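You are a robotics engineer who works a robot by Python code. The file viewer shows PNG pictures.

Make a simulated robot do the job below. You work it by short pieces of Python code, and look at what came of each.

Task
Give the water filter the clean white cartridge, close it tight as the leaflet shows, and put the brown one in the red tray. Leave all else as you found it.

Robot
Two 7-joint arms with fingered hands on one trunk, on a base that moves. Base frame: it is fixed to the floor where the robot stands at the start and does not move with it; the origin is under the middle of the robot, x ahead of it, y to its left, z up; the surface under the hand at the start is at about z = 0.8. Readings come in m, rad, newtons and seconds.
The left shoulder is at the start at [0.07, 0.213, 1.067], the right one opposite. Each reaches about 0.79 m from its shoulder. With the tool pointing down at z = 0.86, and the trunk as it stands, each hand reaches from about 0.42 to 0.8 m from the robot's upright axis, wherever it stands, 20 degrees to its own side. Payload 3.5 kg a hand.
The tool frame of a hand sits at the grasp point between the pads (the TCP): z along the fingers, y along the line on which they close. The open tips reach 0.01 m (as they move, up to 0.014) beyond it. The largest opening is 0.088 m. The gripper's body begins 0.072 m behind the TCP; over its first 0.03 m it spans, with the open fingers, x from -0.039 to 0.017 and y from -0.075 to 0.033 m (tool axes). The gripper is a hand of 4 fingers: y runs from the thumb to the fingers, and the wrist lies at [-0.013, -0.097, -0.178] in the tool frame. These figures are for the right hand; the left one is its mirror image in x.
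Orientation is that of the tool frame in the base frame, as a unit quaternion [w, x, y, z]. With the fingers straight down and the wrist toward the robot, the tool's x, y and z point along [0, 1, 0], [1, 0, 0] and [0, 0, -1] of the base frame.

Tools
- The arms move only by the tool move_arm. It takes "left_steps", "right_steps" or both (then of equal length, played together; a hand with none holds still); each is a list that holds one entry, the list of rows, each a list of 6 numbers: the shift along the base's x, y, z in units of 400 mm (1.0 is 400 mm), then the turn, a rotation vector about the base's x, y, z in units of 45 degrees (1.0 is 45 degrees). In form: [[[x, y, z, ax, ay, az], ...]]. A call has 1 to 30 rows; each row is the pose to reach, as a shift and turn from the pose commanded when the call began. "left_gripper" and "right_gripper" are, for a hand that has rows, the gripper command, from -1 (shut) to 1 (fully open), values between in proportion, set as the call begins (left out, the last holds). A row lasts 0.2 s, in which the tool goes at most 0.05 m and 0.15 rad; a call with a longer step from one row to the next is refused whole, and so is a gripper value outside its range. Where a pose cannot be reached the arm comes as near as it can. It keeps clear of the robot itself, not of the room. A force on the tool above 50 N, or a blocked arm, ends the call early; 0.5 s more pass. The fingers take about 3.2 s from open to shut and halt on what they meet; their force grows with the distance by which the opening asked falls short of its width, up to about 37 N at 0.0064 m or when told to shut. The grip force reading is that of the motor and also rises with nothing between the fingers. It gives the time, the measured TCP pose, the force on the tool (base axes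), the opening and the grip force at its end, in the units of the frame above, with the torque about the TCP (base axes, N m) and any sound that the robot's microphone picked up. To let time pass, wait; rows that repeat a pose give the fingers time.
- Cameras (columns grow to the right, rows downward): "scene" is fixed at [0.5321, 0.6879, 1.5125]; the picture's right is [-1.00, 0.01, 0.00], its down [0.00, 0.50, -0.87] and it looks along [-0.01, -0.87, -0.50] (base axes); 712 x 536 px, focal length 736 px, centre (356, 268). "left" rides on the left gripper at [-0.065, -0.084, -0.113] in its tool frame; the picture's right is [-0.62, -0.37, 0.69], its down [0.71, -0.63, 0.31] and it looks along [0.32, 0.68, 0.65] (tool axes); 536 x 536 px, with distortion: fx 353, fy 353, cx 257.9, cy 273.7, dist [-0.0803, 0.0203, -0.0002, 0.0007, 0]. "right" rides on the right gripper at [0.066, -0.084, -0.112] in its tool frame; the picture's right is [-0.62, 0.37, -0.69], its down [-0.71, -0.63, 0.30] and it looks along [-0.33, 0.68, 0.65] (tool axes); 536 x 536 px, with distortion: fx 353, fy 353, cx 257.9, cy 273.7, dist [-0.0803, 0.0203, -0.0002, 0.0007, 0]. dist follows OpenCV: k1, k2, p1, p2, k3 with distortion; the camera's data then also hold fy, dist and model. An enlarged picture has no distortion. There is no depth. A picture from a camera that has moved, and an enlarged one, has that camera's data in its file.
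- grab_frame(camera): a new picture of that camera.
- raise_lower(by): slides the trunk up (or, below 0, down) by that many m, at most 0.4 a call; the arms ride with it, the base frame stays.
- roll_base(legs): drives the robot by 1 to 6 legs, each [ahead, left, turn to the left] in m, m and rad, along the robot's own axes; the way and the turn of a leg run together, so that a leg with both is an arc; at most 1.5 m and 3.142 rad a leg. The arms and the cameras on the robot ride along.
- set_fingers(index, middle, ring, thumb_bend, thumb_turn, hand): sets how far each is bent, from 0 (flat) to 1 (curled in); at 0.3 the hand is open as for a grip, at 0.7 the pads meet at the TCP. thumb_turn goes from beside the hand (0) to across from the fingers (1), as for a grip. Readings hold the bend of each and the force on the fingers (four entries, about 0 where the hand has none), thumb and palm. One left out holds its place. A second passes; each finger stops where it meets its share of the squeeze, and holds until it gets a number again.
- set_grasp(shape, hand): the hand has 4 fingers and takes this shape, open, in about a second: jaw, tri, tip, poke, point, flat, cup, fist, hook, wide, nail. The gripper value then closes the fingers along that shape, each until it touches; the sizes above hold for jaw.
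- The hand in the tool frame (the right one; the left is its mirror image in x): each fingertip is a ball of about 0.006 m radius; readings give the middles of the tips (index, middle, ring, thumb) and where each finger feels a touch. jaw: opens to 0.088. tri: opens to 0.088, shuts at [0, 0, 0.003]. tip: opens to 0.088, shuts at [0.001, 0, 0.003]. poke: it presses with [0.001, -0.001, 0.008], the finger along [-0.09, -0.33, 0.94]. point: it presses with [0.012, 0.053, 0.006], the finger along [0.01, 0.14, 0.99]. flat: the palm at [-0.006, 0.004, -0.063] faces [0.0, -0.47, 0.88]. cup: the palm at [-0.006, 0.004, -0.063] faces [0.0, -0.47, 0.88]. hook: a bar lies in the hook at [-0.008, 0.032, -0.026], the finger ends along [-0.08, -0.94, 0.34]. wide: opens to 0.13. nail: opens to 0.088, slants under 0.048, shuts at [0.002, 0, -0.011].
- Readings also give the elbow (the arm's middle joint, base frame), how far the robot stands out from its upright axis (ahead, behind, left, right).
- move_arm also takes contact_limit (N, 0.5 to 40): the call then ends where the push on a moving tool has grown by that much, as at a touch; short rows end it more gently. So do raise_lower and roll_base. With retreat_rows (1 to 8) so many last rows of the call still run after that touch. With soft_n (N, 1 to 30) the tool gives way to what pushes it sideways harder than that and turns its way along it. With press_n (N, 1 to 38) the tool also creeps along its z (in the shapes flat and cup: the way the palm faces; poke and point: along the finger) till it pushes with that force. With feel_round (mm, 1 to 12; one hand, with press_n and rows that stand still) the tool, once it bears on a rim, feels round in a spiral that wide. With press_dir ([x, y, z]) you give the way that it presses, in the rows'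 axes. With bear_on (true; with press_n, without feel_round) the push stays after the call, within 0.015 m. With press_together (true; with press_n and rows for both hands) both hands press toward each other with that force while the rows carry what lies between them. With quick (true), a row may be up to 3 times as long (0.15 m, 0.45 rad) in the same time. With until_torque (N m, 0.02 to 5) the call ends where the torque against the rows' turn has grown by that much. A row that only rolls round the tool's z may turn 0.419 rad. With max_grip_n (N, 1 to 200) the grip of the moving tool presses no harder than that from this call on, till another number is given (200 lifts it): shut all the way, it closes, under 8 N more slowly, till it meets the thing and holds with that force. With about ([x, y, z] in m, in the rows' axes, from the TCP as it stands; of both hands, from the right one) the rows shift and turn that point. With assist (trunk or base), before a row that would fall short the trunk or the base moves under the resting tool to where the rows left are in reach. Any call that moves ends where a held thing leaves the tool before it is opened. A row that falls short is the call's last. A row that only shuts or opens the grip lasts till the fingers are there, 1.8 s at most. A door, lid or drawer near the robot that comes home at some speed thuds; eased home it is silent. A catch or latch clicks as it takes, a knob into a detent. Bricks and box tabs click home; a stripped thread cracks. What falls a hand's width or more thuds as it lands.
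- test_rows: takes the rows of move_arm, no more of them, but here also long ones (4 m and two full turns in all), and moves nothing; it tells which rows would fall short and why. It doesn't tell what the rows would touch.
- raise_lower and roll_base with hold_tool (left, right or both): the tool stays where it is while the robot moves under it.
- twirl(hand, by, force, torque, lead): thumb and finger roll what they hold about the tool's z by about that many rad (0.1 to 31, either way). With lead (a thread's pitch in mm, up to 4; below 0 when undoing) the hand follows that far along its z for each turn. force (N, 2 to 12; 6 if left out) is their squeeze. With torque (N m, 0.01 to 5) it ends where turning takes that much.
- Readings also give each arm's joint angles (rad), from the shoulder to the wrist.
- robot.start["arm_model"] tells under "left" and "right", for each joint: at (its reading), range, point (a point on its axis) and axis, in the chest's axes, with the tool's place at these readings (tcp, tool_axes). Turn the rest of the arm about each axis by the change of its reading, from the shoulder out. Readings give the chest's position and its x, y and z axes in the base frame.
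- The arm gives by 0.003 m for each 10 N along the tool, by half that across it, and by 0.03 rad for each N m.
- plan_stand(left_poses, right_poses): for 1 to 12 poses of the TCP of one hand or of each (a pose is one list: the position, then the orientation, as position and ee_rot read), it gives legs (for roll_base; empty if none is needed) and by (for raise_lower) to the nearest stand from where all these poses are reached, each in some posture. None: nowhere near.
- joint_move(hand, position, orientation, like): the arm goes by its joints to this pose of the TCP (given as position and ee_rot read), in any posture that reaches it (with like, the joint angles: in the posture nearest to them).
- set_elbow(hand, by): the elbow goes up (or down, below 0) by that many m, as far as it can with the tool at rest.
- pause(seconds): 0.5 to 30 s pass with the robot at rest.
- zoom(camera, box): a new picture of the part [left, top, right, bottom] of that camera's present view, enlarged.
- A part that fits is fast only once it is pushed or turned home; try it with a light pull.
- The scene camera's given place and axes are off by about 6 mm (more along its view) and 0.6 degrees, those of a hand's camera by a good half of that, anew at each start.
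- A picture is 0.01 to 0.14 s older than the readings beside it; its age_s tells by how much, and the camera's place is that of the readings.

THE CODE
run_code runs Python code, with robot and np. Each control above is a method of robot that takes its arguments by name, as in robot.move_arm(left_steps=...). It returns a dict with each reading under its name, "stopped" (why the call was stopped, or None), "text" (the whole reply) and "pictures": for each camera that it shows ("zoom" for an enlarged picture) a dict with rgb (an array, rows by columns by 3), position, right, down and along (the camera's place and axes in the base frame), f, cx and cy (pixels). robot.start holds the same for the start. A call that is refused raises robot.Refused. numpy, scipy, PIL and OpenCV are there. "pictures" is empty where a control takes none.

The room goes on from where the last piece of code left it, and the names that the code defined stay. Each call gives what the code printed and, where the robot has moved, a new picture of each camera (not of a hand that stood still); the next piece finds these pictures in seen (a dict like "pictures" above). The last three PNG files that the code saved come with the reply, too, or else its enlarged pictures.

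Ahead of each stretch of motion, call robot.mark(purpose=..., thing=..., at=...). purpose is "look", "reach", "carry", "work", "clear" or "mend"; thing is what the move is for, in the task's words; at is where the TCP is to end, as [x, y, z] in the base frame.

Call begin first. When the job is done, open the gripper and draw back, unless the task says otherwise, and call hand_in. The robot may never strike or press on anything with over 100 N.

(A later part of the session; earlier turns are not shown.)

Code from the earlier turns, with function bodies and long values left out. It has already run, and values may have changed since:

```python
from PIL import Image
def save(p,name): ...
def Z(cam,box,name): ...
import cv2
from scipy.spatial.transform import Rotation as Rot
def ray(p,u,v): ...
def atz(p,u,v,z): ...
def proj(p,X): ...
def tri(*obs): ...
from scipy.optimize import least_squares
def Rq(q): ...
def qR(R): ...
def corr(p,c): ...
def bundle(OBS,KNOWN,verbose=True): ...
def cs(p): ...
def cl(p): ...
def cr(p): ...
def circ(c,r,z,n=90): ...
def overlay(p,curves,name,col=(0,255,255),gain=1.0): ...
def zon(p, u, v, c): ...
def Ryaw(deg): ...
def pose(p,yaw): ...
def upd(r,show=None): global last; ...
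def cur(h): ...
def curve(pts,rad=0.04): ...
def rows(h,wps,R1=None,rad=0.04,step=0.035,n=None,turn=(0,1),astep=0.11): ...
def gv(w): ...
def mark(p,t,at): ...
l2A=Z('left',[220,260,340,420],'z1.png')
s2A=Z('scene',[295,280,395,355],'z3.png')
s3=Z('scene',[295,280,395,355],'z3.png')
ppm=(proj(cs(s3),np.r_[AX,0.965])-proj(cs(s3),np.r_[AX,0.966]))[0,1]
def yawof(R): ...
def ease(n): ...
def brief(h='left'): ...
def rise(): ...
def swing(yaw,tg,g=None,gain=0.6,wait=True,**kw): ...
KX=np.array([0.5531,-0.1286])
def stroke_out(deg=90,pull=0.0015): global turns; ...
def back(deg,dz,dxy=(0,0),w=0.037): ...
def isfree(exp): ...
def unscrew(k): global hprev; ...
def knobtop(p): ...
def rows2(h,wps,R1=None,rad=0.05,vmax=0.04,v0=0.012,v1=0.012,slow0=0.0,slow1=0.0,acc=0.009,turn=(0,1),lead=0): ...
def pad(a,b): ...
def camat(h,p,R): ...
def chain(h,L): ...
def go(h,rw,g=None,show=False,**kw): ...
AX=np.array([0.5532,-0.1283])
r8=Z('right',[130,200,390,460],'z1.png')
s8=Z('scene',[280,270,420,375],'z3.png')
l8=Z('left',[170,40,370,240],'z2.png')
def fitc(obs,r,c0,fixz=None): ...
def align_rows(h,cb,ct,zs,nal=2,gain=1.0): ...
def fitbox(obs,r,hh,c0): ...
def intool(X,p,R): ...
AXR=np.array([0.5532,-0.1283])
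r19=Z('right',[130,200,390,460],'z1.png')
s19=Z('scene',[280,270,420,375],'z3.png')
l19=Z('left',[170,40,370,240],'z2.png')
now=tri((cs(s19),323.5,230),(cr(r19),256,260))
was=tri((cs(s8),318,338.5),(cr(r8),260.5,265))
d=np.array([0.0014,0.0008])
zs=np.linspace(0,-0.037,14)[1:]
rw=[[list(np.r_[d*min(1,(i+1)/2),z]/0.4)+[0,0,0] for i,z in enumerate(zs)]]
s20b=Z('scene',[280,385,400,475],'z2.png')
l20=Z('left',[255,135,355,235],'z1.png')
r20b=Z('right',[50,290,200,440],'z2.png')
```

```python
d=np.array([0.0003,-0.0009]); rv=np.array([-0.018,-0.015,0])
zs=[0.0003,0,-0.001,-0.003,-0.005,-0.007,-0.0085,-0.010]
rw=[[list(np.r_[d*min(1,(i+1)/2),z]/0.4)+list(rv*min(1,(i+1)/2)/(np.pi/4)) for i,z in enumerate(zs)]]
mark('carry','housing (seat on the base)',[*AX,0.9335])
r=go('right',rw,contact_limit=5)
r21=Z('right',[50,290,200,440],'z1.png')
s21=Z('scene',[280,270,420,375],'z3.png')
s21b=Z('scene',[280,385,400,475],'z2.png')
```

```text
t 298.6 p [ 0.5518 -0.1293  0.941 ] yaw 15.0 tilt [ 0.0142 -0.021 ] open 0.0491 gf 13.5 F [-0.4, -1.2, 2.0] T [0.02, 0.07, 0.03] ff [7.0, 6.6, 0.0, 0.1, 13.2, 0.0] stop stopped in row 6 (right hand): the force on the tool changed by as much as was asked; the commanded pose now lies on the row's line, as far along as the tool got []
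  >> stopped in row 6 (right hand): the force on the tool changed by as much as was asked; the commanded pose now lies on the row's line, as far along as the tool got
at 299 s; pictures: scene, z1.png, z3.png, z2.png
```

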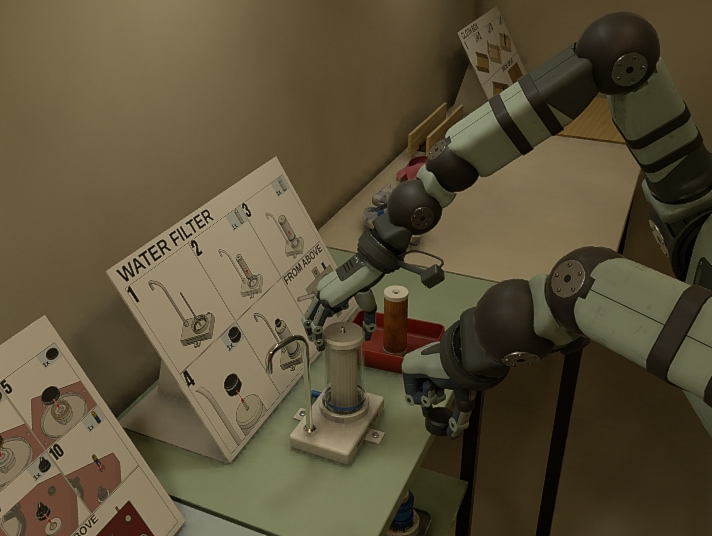

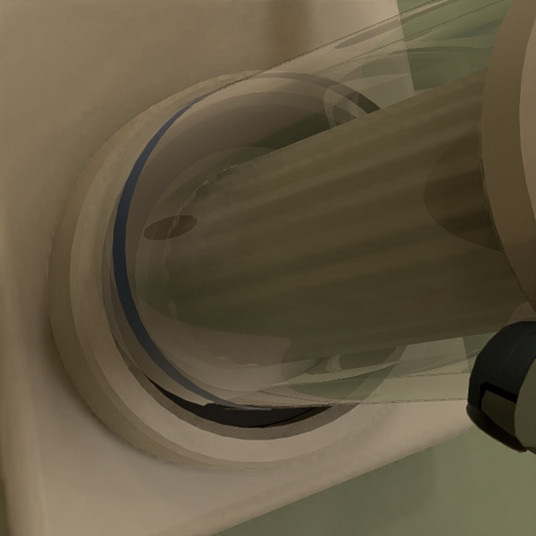

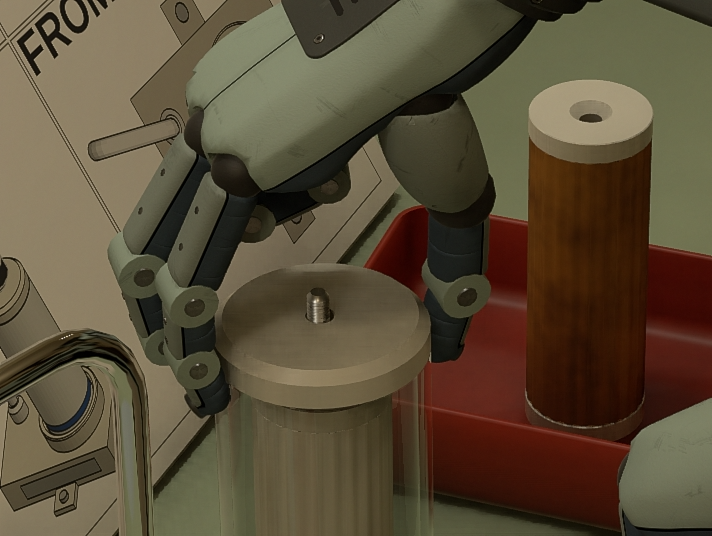

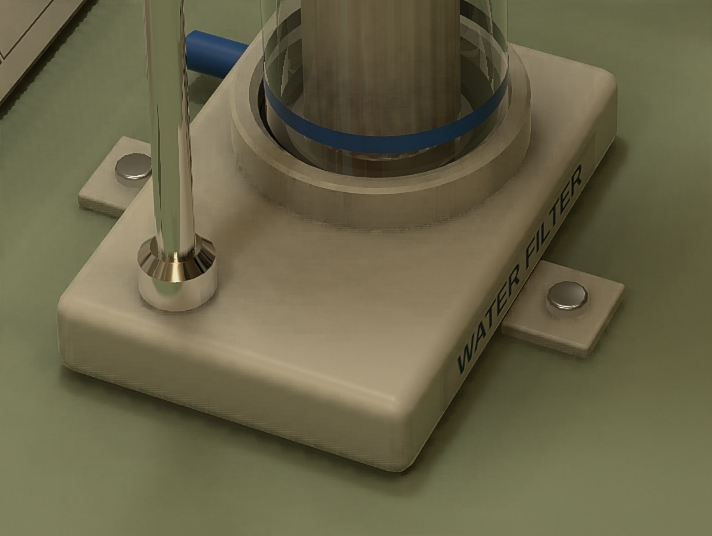

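```python
mark('mend','housing (free its rim from the collar)',cur('right')[0]+[0,0,0.003])
r=go('right',[[[0,0,0.002/0.4,0,0,0],[0,0,0.004/0.4,0,0,0]]])
def footpics():
    z=cur('right')[0][2]-0.9411+0.8445
    l=Z('left',[255,135,355,235],'z1.png');r_=Z('right',[50,290,200,440],'z2.png');s=Z('scene',[280,365,400,455],'z3.png')
    cu=[circ(AXR,.0293,z),circ(AXR,.0355,.833)]
    overlay(cl(l),cu,'z1.png',gain=1.5);overlay(cr(r_),cu,'z2.png',gain=1.5);overlay(cs(s),cu,'z3.png',gain=1.5)
    return l,r_,s
fp=footpics()
```

```text
t 299.3 p [ 0.5525 -0.13    0.9426] yaw 15.0 tilt [ 0.0145 -0.0238] open 0.0491 gf 13.6 F [-0.3, -0.1, -0.7] T [-0.01, 0.01, -0.02] ff [7.0, 6.4, 0.0, 0.1, 12.9, 0.1] stop None []
at 299 s; pictures: scene, right, z1.png, z2.png, z3.png
```

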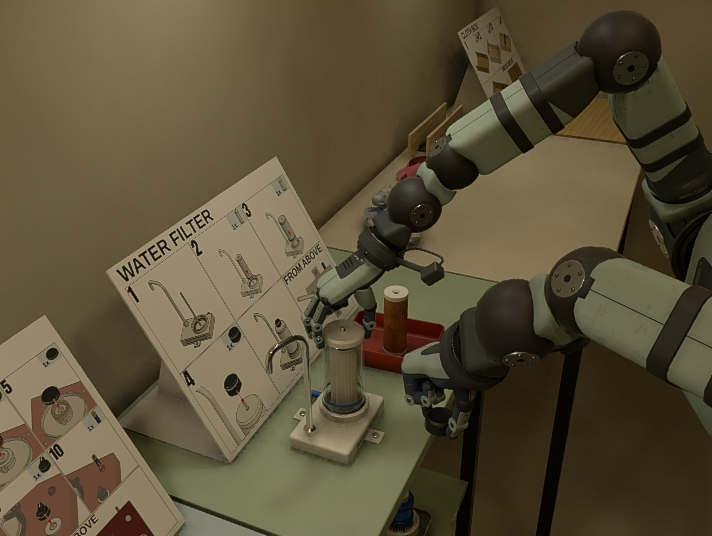

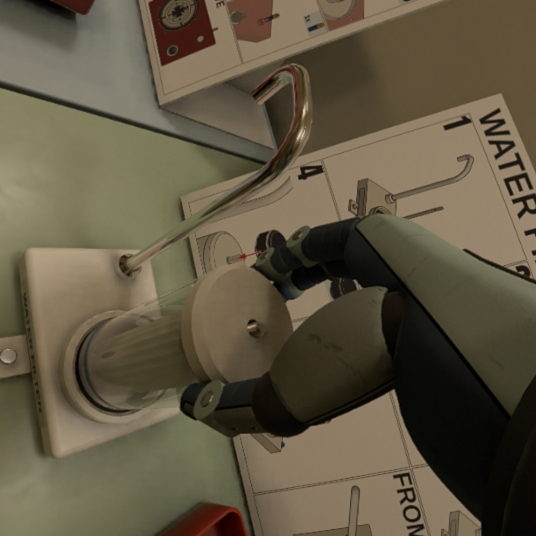

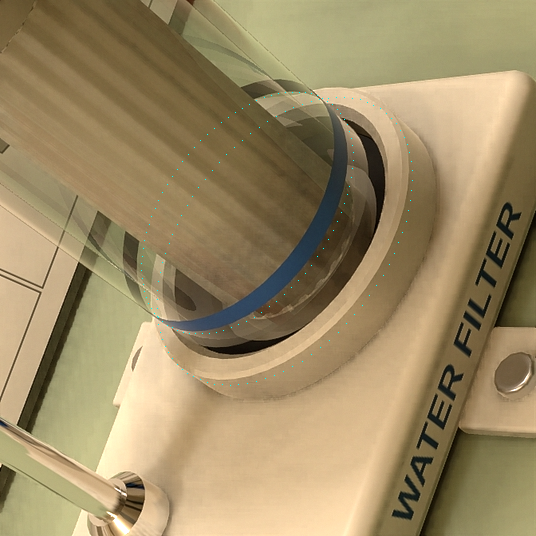

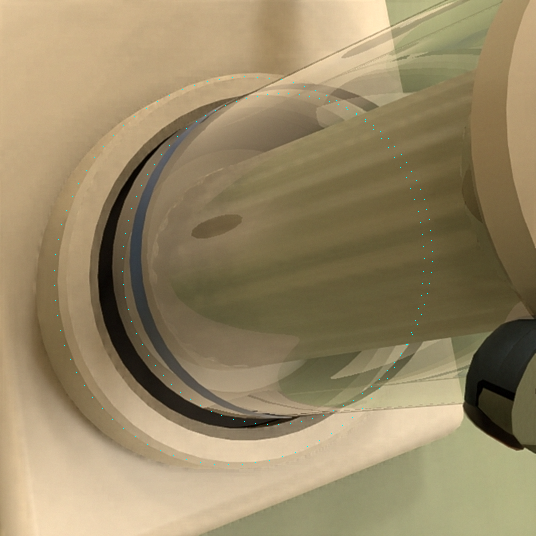

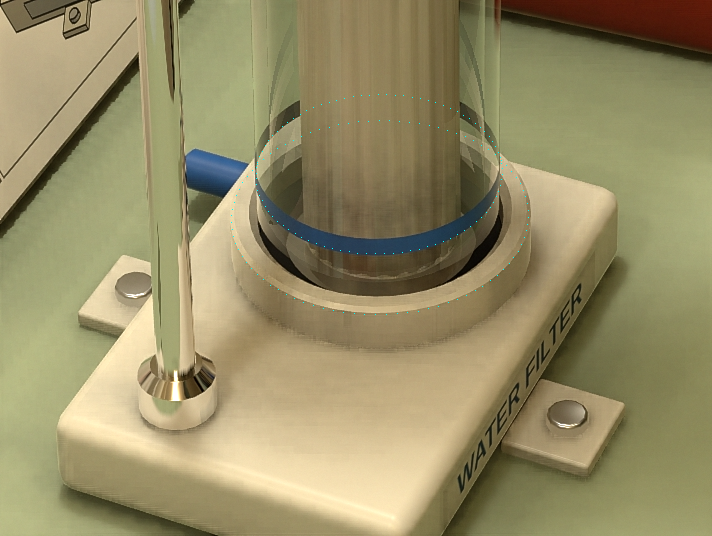

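```python
mark('carry','housing (seat on the base)',[*AX,0.9335])
r=go('right',[[[0,0,z/0.4,0,0,0] for z in np.linspace(0,-0.013,7)[1:]]],contact_limit=6)
r21=Z('right',[50,290,200,440],'z1.png')
s21=Z('scene',[280,270,420,375],'z3.png')
s21b=Z('scene',[280,385,400,475],'z2.png')
```

```text
t 300.7 p [ 0.5529 -0.1295  0.9324] yaw 15.0 tilt [ 0.0173 -0.0234] open 0.0488 gf 13.8 F [-0.6, -1.4, 4.5] T [0.0, 0.01, -0.04] ff [6.7, 7.1, 0.0, 0.0, 14.3, 0.0] stop None []
at 301 s; pictures: scene, right, z1.png, z3.png, z2.png
```

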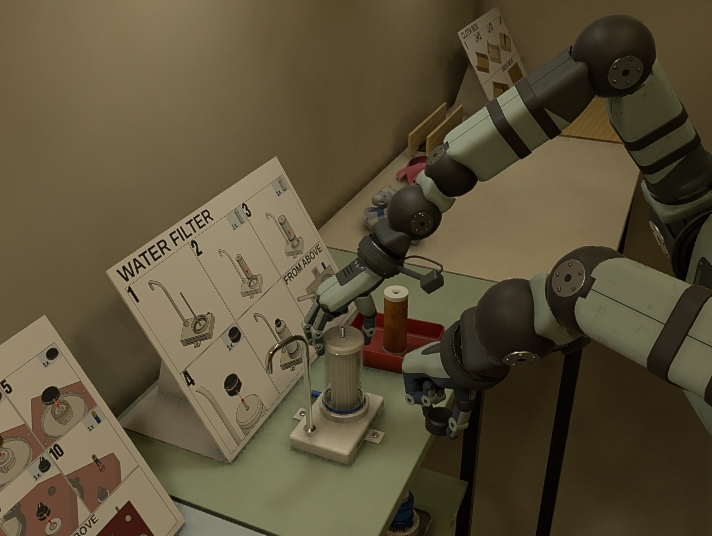

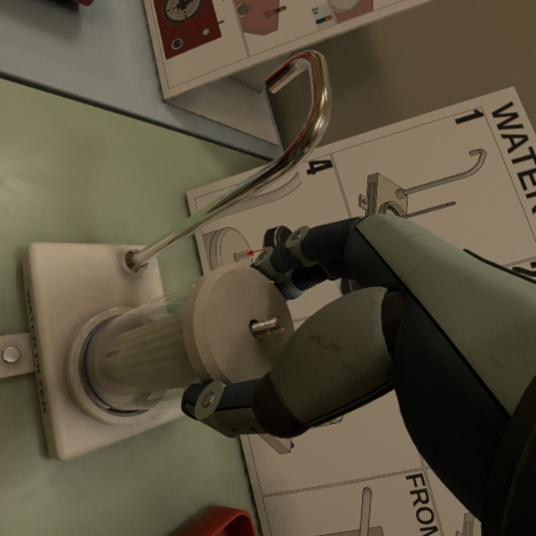

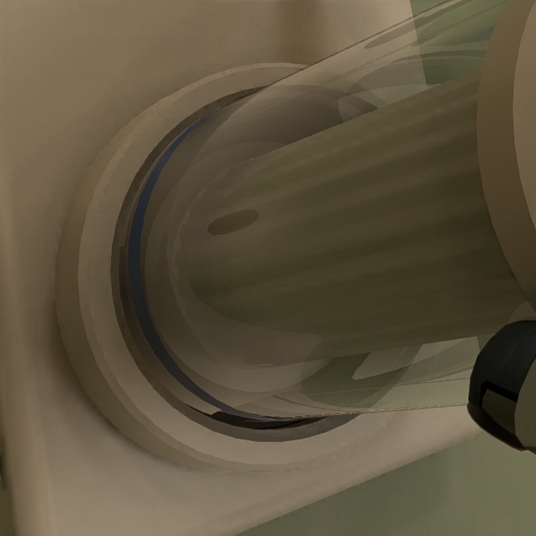

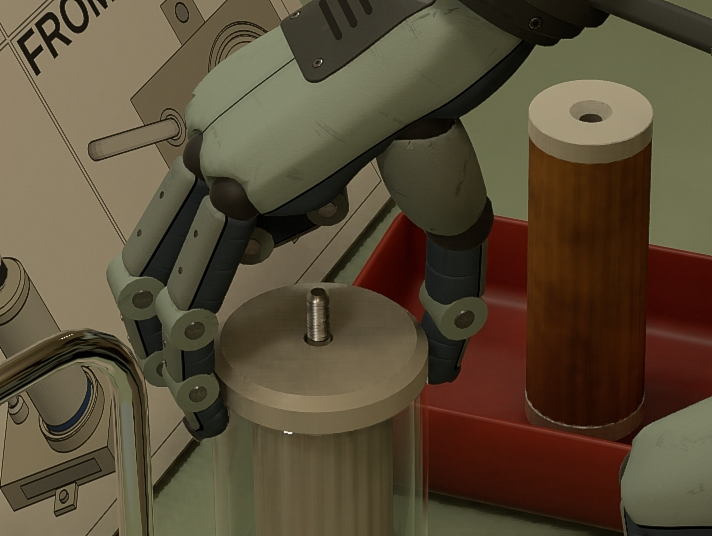

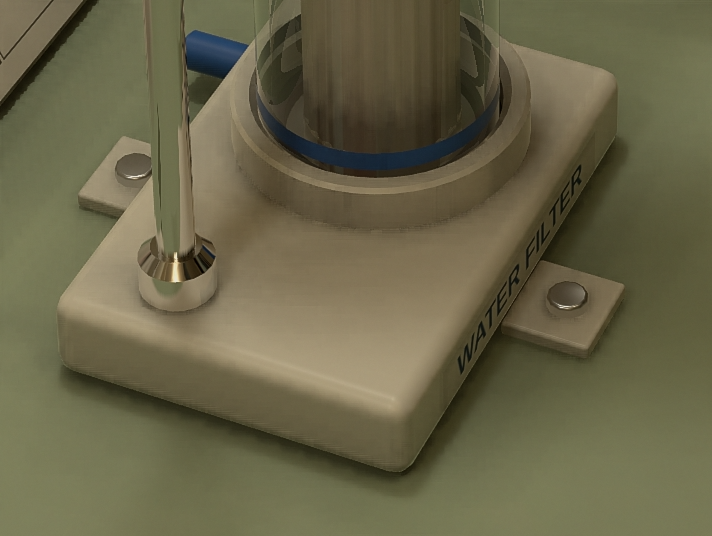

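```python
p,_=cur('right')
RP=np.array([0.40,-0.44,1.03])
mark('clear','housing',RP)
go('right',[[[0]*6]],g=gv(0.072))
rw=rows2('right',[[p[0],p[1],1.025],RP],Ryaw(5),rad=0.045,turn=(0.2,1))
lw=rows2('left',[[*AXR,1.03],[*AXR,0.984]],Ryaw(-14),rad=0.04,turn=(0,0.8),v1=0.007,lead=5)
lw,rw=pad(lw,rw)
t=robot.test_rows(left_steps=lw,right_steps=rw)['text'];print(len(lw[0]),t)
if 'every row' in t:
    mark('carry','black knob (back onto the rod)',[*AXR,0.984])
    r=upd(robot.move_arm(left_steps=lw,right_steps=rw),'both')
l22=Z('left',[200,250,360,410],'z1.png')
s22=Z('scene',[295,280,395,355],'z3.png')
```

```text
t 303.2 p [ 0.5529 -0.1302  0.9334] yaw 15.0 tilt [ 0.0145 -0.0238] open 0.0716 gf 0.1 F [-0.03, -0.52, 0.26] T [-0.01, 0.01, -0.02] ff [0.1, 0.0, 0.0, 0.0, 0.0, 0.0] stop None []
15 every row is in reach
left fingertips at the last pose, as now bent (base frame): [[0.57, -0.134, 0.979], [0.554, -0.122, 1.032], [0.556, -0.109, 1.038], [0.534, -0.125, 0.981]]
right fingertips at the last pose, as now bent (base frame): [[0.44, -0.429, 1.023], [0.442, -0.442, 1.024], [0.395, -0.461, 1.073], [0.356, -0.443, 1.024]]
time: 307.4
left_position: [0.5532, -0.1333, 0.9803]
left_ee_rot: [0.0, 0.788, 0.616, 0.002]
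left_wrist_force: [-0.3, -0.3, 0.0]
left_wrist_torque: [-0.02, 0.0, 0.0]
left_opening: 0.0239
left_gripper_force: 9.0
left_shape: tip
left_bend: [0.59, 1.0, 1.0, 0.57, 1.0]
left_finger forces: [9.0, 0.0, 0.1, 0.0, 9.1, 0.1]
left_fingertips: [[-0.0001, 0.0166, 0.0044], [0.0072, -0.0015, -0.0498], [0.0211, -0.0032, -0.055], [-0.0003, -0.0217, 0.0013]]
left_touch: [[-0.0003, 0.0144, 0.0034], -, -, [0.0001, -0.0173, 0.0021]]
left_joint angles: [2.255, -0.281, 1.073, 1.14, 0.969, -0.26, -0.265]
left_elbow: [0.2904, 0.1079, 1.2354]
right_position: [0.4004, -0.4373, 1.0248]
right_ee_rot: [0.001, 0.675, 0.737, 0.001]
right_wrist_force: [0.0, 0.1, -0.5]
right_wrist_torque: [0.0, 0.0, 0.01]
right_opening: 0.0713
right_gripper_force: 0.0
right_shape: tri
right_bend: [0.37, 0.37, 0.95, 0.38, 0.99]
right_finger forces: [0.0, 0.0, 0.0, 0.0, 0.0, 0.0]
right_fingertips: [[0.0074, 0.0413, 0.0039], [-0.0076, 0.0422, 0.0024], [-0.0213, -0.0062, -0.0468], [0.0, -0.0431, 0.0018]]
right_joint angles: [2.813, 0.066, -1.129, 1.965, -0.96, -0.398, -0.504]
right_elbow: [0.1753, -0.2615, 1.3381]
left joints allow a turn about the tool's z of: [1.571, 0.0]
right joints allow a turn about the tool's z of: [0.873, -1.222]
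robot x, y, heading: [-0.0022, 0.0019, 0.002]
chest position: [0.0035, -0.0016, 1.067]
at 307 s; pictures: scene, right, left, z1.png, z3.png
```

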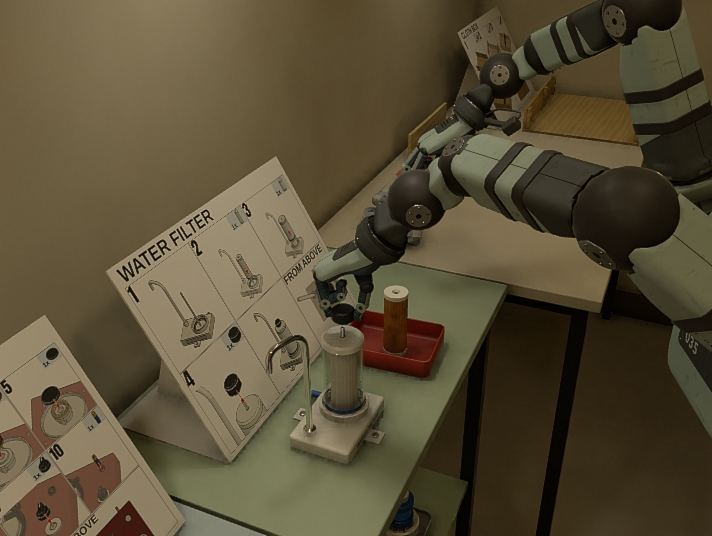

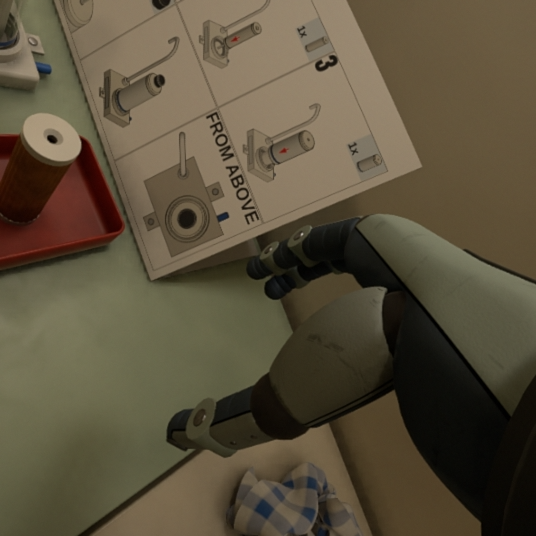

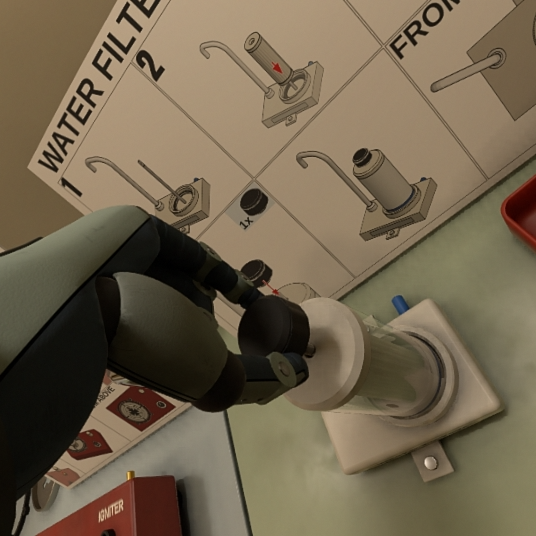

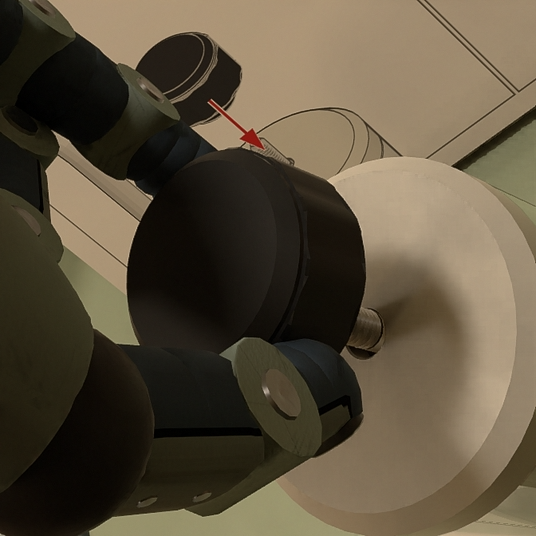

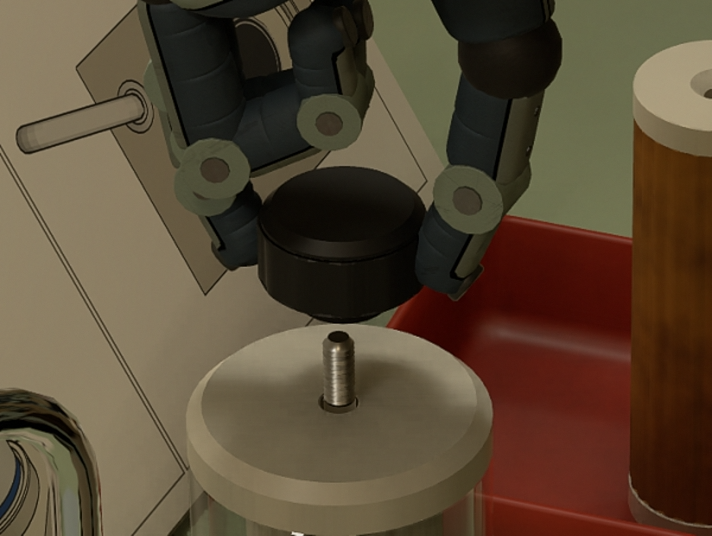

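```python
from scipy.spatial import ConvexHull
from scipy.ndimage import map_coordinates
def knobmodel(x,rr=0.0160,hb=0.0143):
    pts=np.r_[circ([0,0],.0137,0,73),circ([0,0],rr,-.0022,73),circ([0,0],rr,-hb,73)]
    return Rot.from_rotvec([x[3],x[4],0]).apply(pts)+x[:3]
def edgepts(p,c,angs,r0,r1):
    g=p['rgb'].astype(float).max(2); out=[]
    for a in np.radians(angs):
        rr=np.arange(r0,r1,0.25); u=c[0]+rr*np.cos(a); v=c[1]+rr*np.sin(a)
        s=map_coordinates(g,[v,u],order=1); d=s[8:]-s[:-8]; i=np.argmax(d)
        if d[i]>25: out.append((u[i+4],v[i+4]))
    return np.array(out)
def fitknob(obs,x0):
    def res(x):
        out=[]
        for p,E in obs:
            H=ConvexHull(proj(p,knobmodel(x))); out+=list((E@H.equations[:,:2].T+H.equations[:,2]).max(1))
        return np.r_[out,x[3:]/0.1]
    o=least_squares(res,np.array(x0,float),x_scale=[.001]*3+[.05]*2,loss='soft_l1'); return o.x,np.abs(o.fun).mean()
def showknob(p,x,E,name):
    overlay(p,[knobmodel(x)],name,gain=2.5); im=np.array(Image.open(name))
    for u,v in E: cv2.circle(im,(int(round(u)),int(round(v))),2,(255,0,0),1)
    Image.fromarray(im).save(name)
Es=edgepts(s22,(342,242),list(range(225,325,8))+list(range(120,172,6))+list(range(40,66,5)),60,100)
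El=edgepts(l22,(246,258),list(range(145,215,7))+list(range(260,385,7)),85,145)
xk,e=fitknob([(cs(s22),Es),(cl(l22),El)],[0.552,-0.133,0.987,0,0]);print(xk,e)
showknob(cs(s22),xk,Es,'z1.png');showknob(cl(l22),xk,El,'z2.png')
Es0=edgepts(s2A,(338,345),list(range(235,315,8))+list(range(120,200,6))+list(range(10,66,5)),60,100)
El0=edgepts(l2A,(256,230),list(range(145,215,7))+list(range(250,325,7))+list(range(50,110,7)),85,145)
xk0,e=fitknob([(cs(s2A),Es0),(cl(l2A),El0)],[0.553,-0.128,0.966,0,0]);print(xk0,e)
```

```text
[ 0.5523 -0.132   0.9869  0.0053 -0.0231] 1.5316214857886241
[ 0.5534 -0.1283  0.9663  0.0022 -0.0027] 0.6380011568891478
at 307 s; pictures: z1.png, z2.png
```

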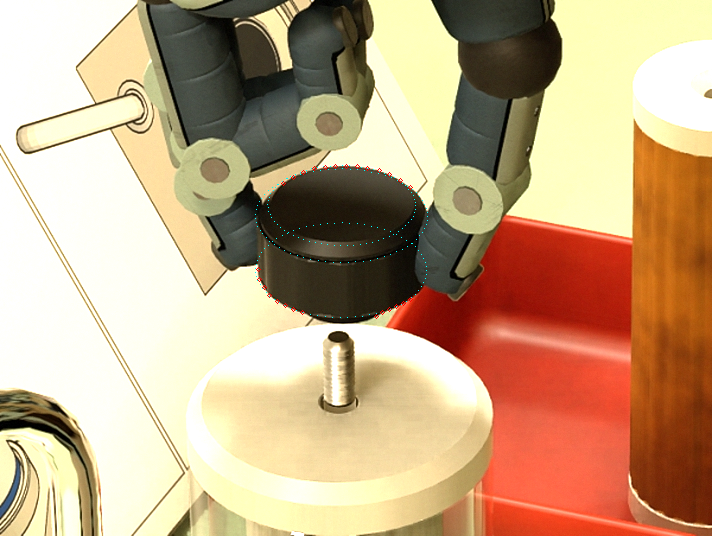

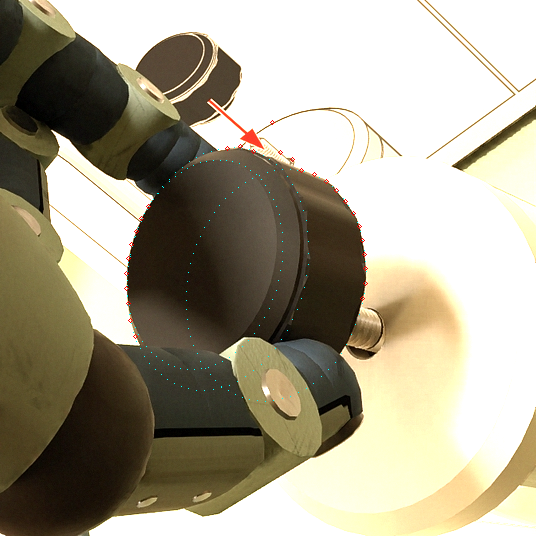

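```python
d=np.array([0.0007,0.0037]); rv=np.array([0,0.010,0])
zs=[-0.001,-0.002,-0.0035,-0.0055,-0.008,-0.0105,-0.013,-0.015,-0.017,-0.0185]
rw=[[list(np.r_[d*min(1,(i+1)/2),z]/0.4)+list(rv*min(1,(i+1)/2)/(np.pi/4)) for i,z in enumerate(zs)]]
mark('carry','black knob (set on the rod)',[*AXR,0.9637])
r=go('left',rw,contact_limit=3)
def knobpose(show=True):
    l=robot.zoom(camera='left',box=[200,250,360,410])['pictures']['zoom'];s=rise()
    t=knobtop2(s)
    Es=edgepts(s,(339,t+77),list(range(240,305,6))+list(range(120,160,6))+list(range(40,66,5)),60,100)
    El=edgepts(l,(246,255),list(range(145,215,7))+list(range(260,385,7)),85,145)
    x,e=fitknob([(cs(s),Es),(cl(l),El)],[0.553,-0.128,0.9663+(267.3-t)/ppm*0.001,0,0])
    if show: showknob(cs(s),x,Es,'z1.png');showknob(cl(l),x,El,'z2.png')
    print('knob',x,round(e,2),'rise',(267.33-t)/ppm); return x,(267.33-t)/ppm
def knobtop2(p): return knobtop(p)
knobpose()
```

```text
t 309.7 p [ 0.5544 -0.1281  0.9638] yaw -14.1 tilt [-0.0068  0.0023] open 0.0243 gf 8.6 F [0.0, -1.3, 1.4] T [-0.03, 0.0, 0.01] ff [9.2, 0.1, 0.0, 0.0, 9.1, 0.0] stop None []
knob [ 0.5535 -0.1278  0.9707  0.0006 -0.054 ] 1.52 rise 3.983966836680534
at 310 s; pictures: scene, left, z1.png, z2.png
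```

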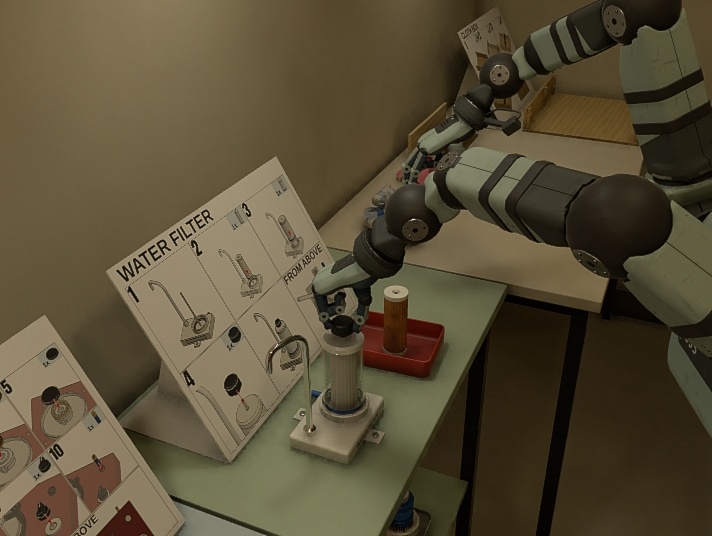

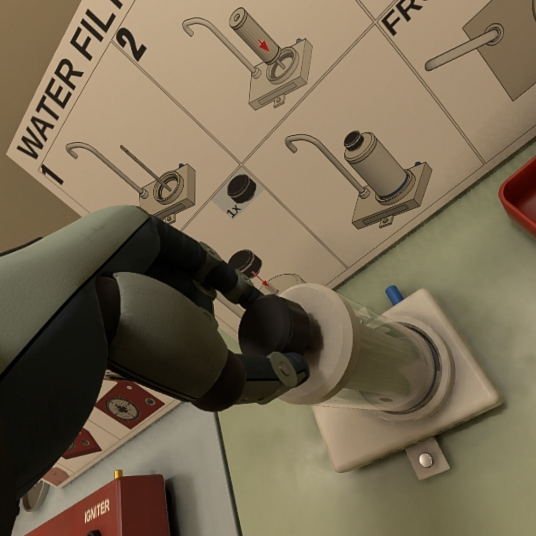

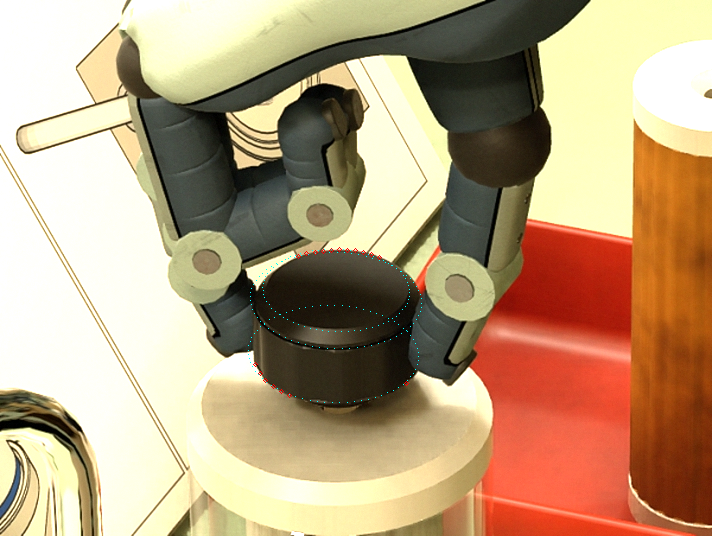

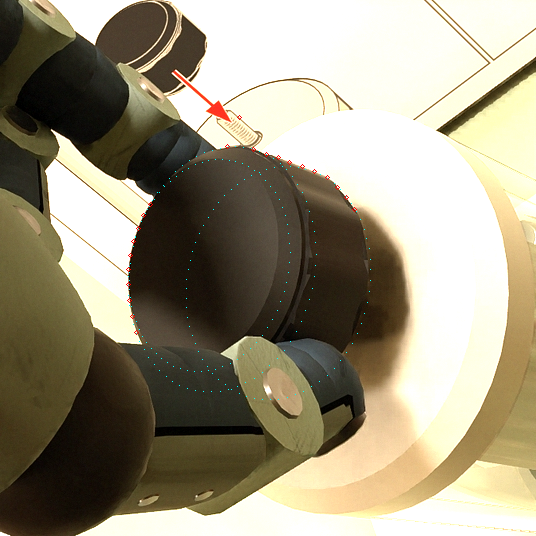

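```python
mark('work','black knob (screw on)',[*AXR,0.9635])
def turn_in(deg,dz,n=11,tq=0.2):
    rw=[[0,0,dz*min(1,2*e)/0.4,0,0,-deg*e/45] for e in np.arange(1,n+1)/n]
    return go('left',[rw],until_torque=tq)
r=turn_in(88,-0.0008)
s23=Z('scene',[295,280,395,355],'z3.png');print((267.33-knobtop(s23))/ppm)
l23=Z('left',[200,250,360,410],'z1.png')
```

```text
t 312.3 p [ 0.5549 -0.1282  0.9623] yaw -102.1 tilt [-0.0053  0.0066] open 0.0255 gf 9.2 F [-2.3, -1.5, 1.3] T [-0.06, 0.0, 0.05] ff [10.5, 0.1, 0.0, 0.1, 7.7, 0.0] stop None []
12.236500874083719
at 312 s; pictures: scene, left, z3.png, z1.png
```

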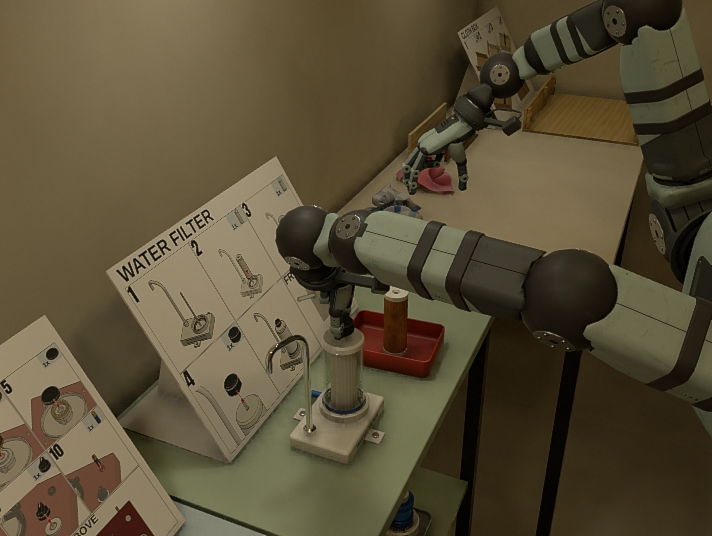

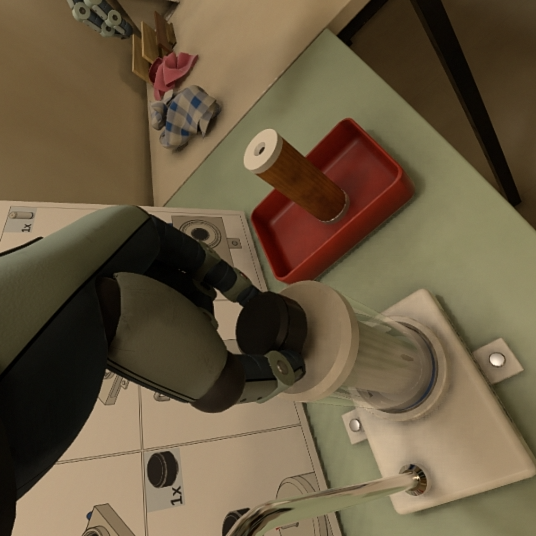

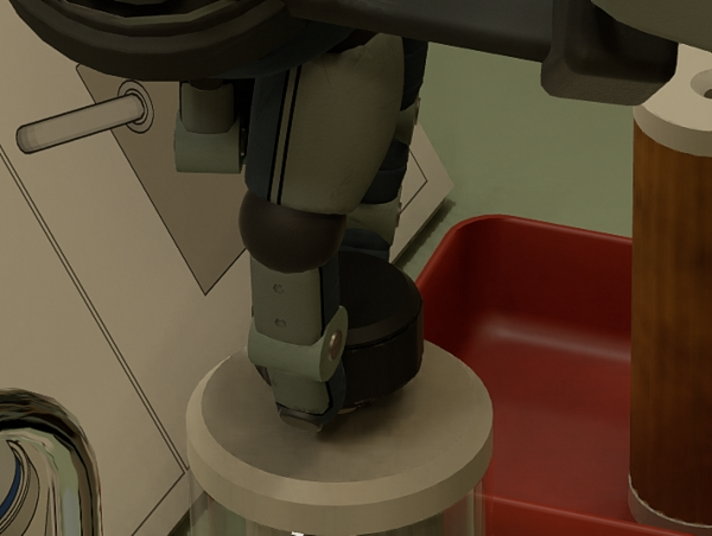

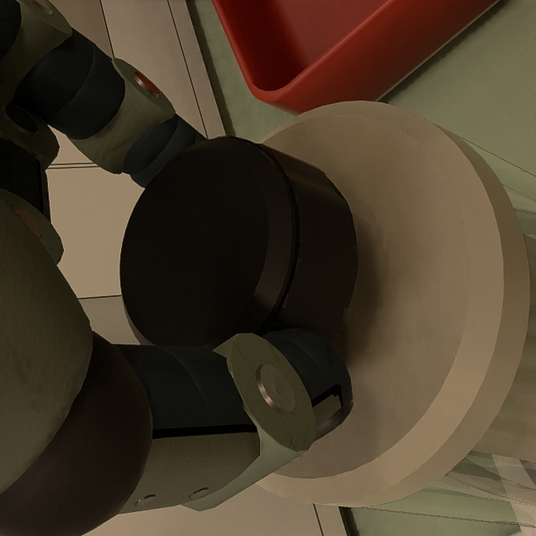

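```python
ok=back(90,0.0012,(-0.0012,-0.0005))
s24=Z('scene',[295,280,395,355],'z3.png');print((267.33-knobtop(s24))/ppm)
l24=Z('left',[200,250,360,410],'z1.png')
```

```text
t 316.2 p [ 0.5547 -0.1273  0.9635] yaw -12.3 tilt [-0.0128 -0.    ] open 0.0349 gf 0.1 F [0.0, 0.4, 0.2] T [0.01, 0.01, 0.03] ff [0.1, 0.0, 0.0, 0.1, 0.1, 0.1] stop None []
-0.28522525803485044
at 316 s; pictures: scene, left, z3.png, z1.png
```

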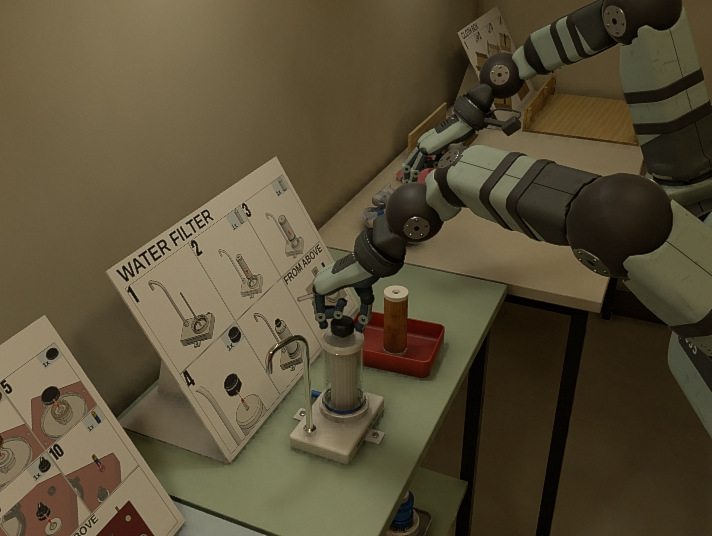

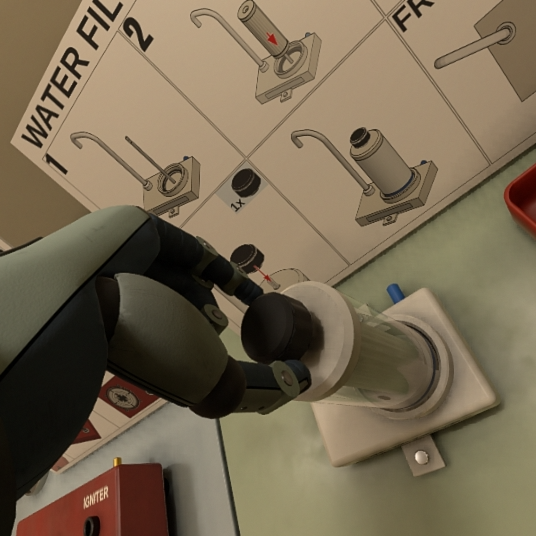

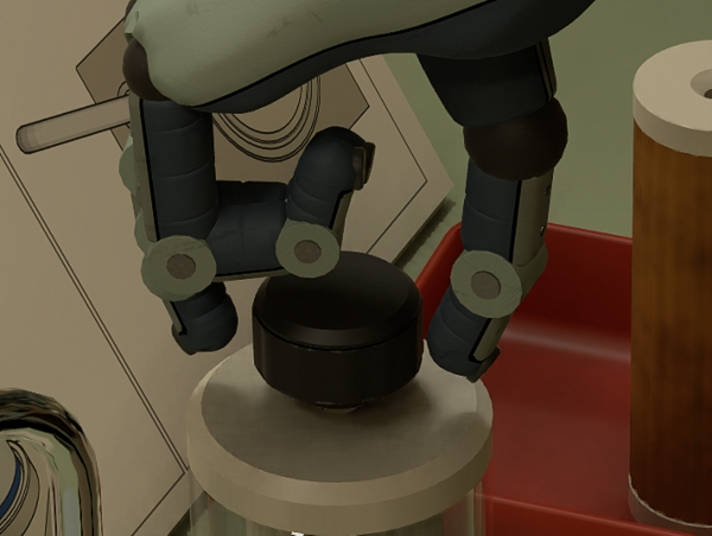

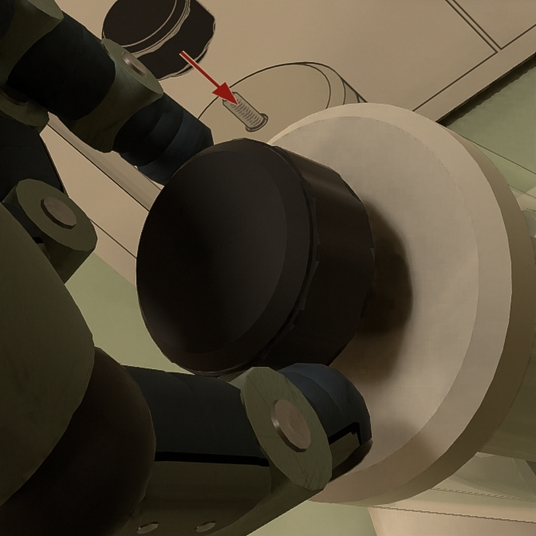

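```python
hs=[3.98]
def screw(k,first_back=True):
    for i in range(k):
        mark('work','black knob (screw on)',[*AXR,0.9598+0.001*(hs[-1]-0.5)])
        if i>0 or first_back:
            if not back(90,0.0004+ADJ[2],ADJ[:2]): return
        upd(robot.move_arm(left_steps=[[[0]*6]],left_gripper=-1,max_grip_n=9)); brief()
        h=(267.33-knobtop(rise()))/ppm; print('== rise %.2f'%h)
        if not (0.12<hs[-1]-h<0.4): print('check'); hs.append(h); return
        hs.append(h)
        ADJ[:]=0.4*(np.r_[KX,0.9598+0.001*h]-cur('left')[0])
        r=turn_in(90,-0.00065)
        if r['stopped']: return
ADJ=np.zeros(3)
screw(5,False)
```

```text
t 318.1 p [ 0.5547 -0.1276  0.9635] yaw -12.3 tilt [-0.0128 -0.    ] open 0.025 gf 9.0 F [0.82, -0.01, 0.02] T [0.0, 0.01, 0.01] ff [9.8, 0.0, 0.0, 0.0, 7.8, 0.0] stop None []
== rise 3.75
t 320.6 p [ 0.5544 -0.1276  0.9632] yaw -102.2 tilt [-0.0014  0.0062] open 0.025 gf 8.7 F [2.1, -4.0, 0.0] T [-0.03, 0.0, 0.01] ff [10.5, 0.0, 0.0, 0.0, 5.8, 0.0] stop None []
t 324.7 p [ 0.5522 -0.1266  0.9647] yaw -11.9 tilt [-0.0134 -0.0057] open 0.0386 gf 0.0 F [0.5, 0.0, -0.3] T [-0.02, 0.0, -0.02] ff [0.1, 0.0, 0.0, 0.1, 0.0, 0.0] stop None []
t 326.4 p [ 0.552  -0.1268  0.9645] yaw -12.1 tilt [-0.0131 -0.0029] open 0.0266 gf 9.1 F [0.06, 0.13, 0.21] T [0.03, 0.02, -0.01] ff [7.9, 0.0, 0.0, 0.0, 8.0, 0.0] stop None []
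== rise 1.14
check
at 326 s; pictures: scene, left, 342_zoom.png, 348_zoom.png
```

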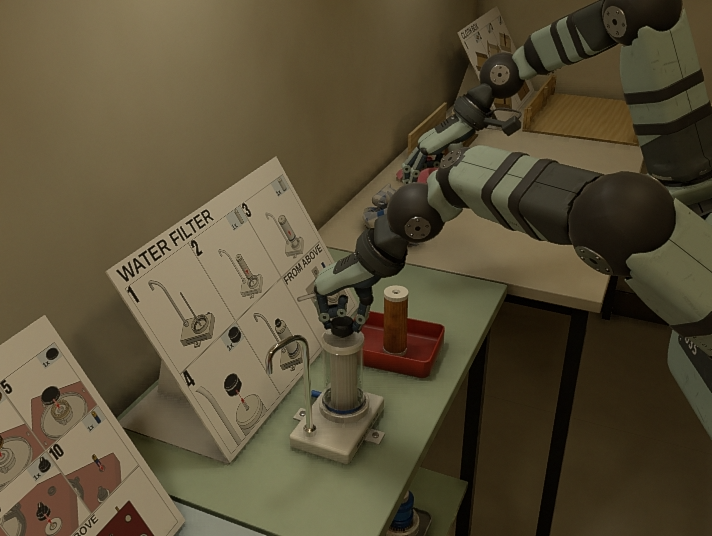

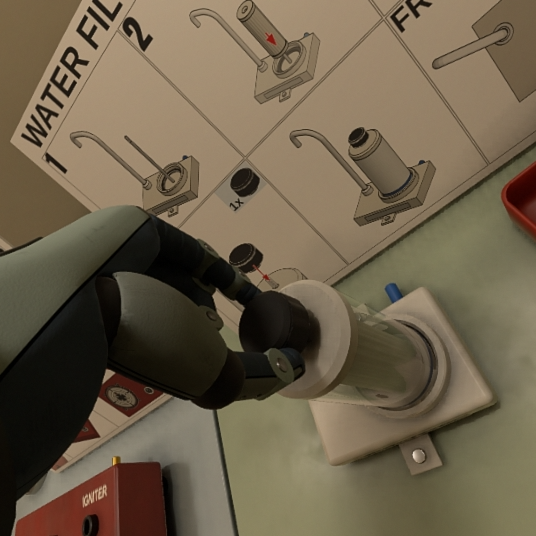

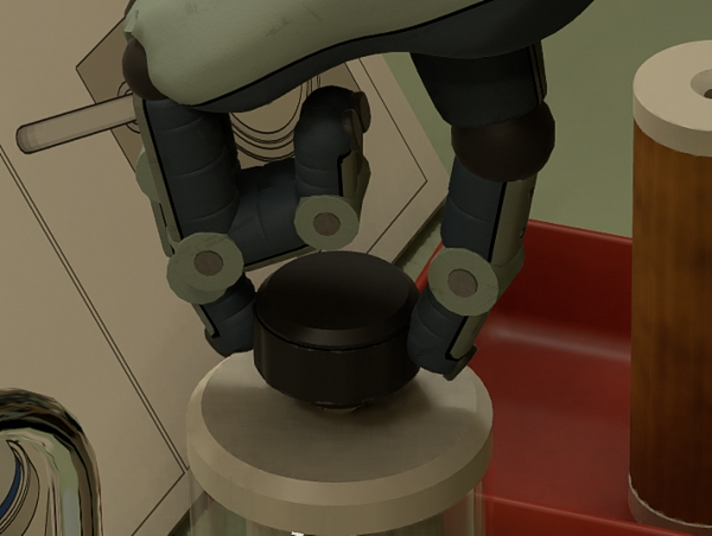

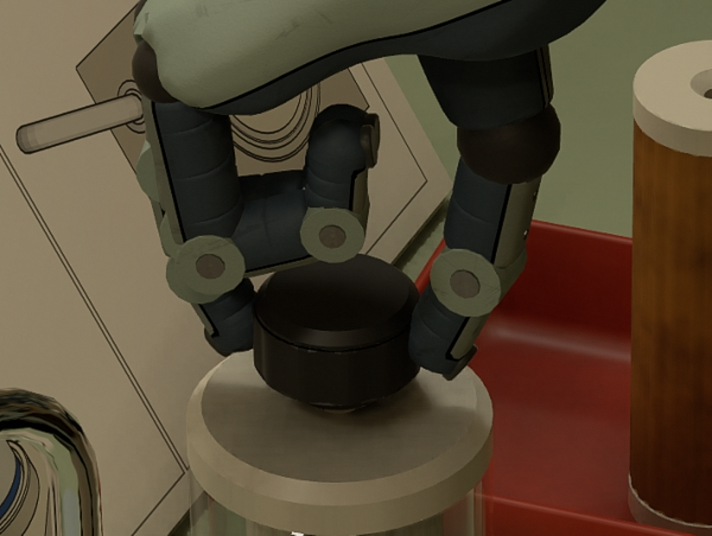

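```python
def knoblow(p):
    g=p['rgb'].astype(float).mean(2); out=[]
    for u in list(range(270,290))+list(range(388,402)):
        s=np.convolve(g[355:435,u],[1,2,1],'same')/4; d=np.clip(s[4:-2]-s[2:-4],0,None); i=np.argmax(d); a=max(i-2,0)
        w=d[a:i+3]; out.append(358+np.dot(w,np.arange(a,a+len(w)))/w.sum())
    return np.mean(out)
K0=knoblow(s2A)
print([round((K0-knoblow(p))/ppm,2) for p in (s3,s24,rise())])
hs[-1]=(K0-knoblow(rise()))/ppm
def screw(k,gripped=False,stop_at=0.0):
    for i in range(k):
        mark('work','black knob (screw on)',[*AXR,0.9598+0.001*(hs[-1]-0.5)])
        if i>0 or not gripped:
            if not back(90,0.0004+ADJ[2],ADJ[:2]): return
            upd(robot.move_arm(left_steps=[[[0]*6]],left_gripper=-1,max_grip_n=9)); brief()
            h=(K0-knoblow(rise()))/ppm; print('== rise %.2f'%h)
            if not (0.1<hs[-1]-h<0.42): print('check'); hs.append(h); return
            hs.append(h)
            if h<stop_at: print('near seat'); return
        ADJ[:]=0.4*(np.r_[KX,0.9598+0.001*hs[-1]]-cur('left')[0])
        r=turn_in(90,-0.00065)
        if r['stopped']: return
if 3.3<hs[-1]<3.7: screw(7,True)
s25=Z('scene',[295,280,395,355],'z3.png')
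```

```text
[np.float64(0.84), np.float64(4.28), np.float64(4.44)]
at 326 s; pictures: z3.png
```

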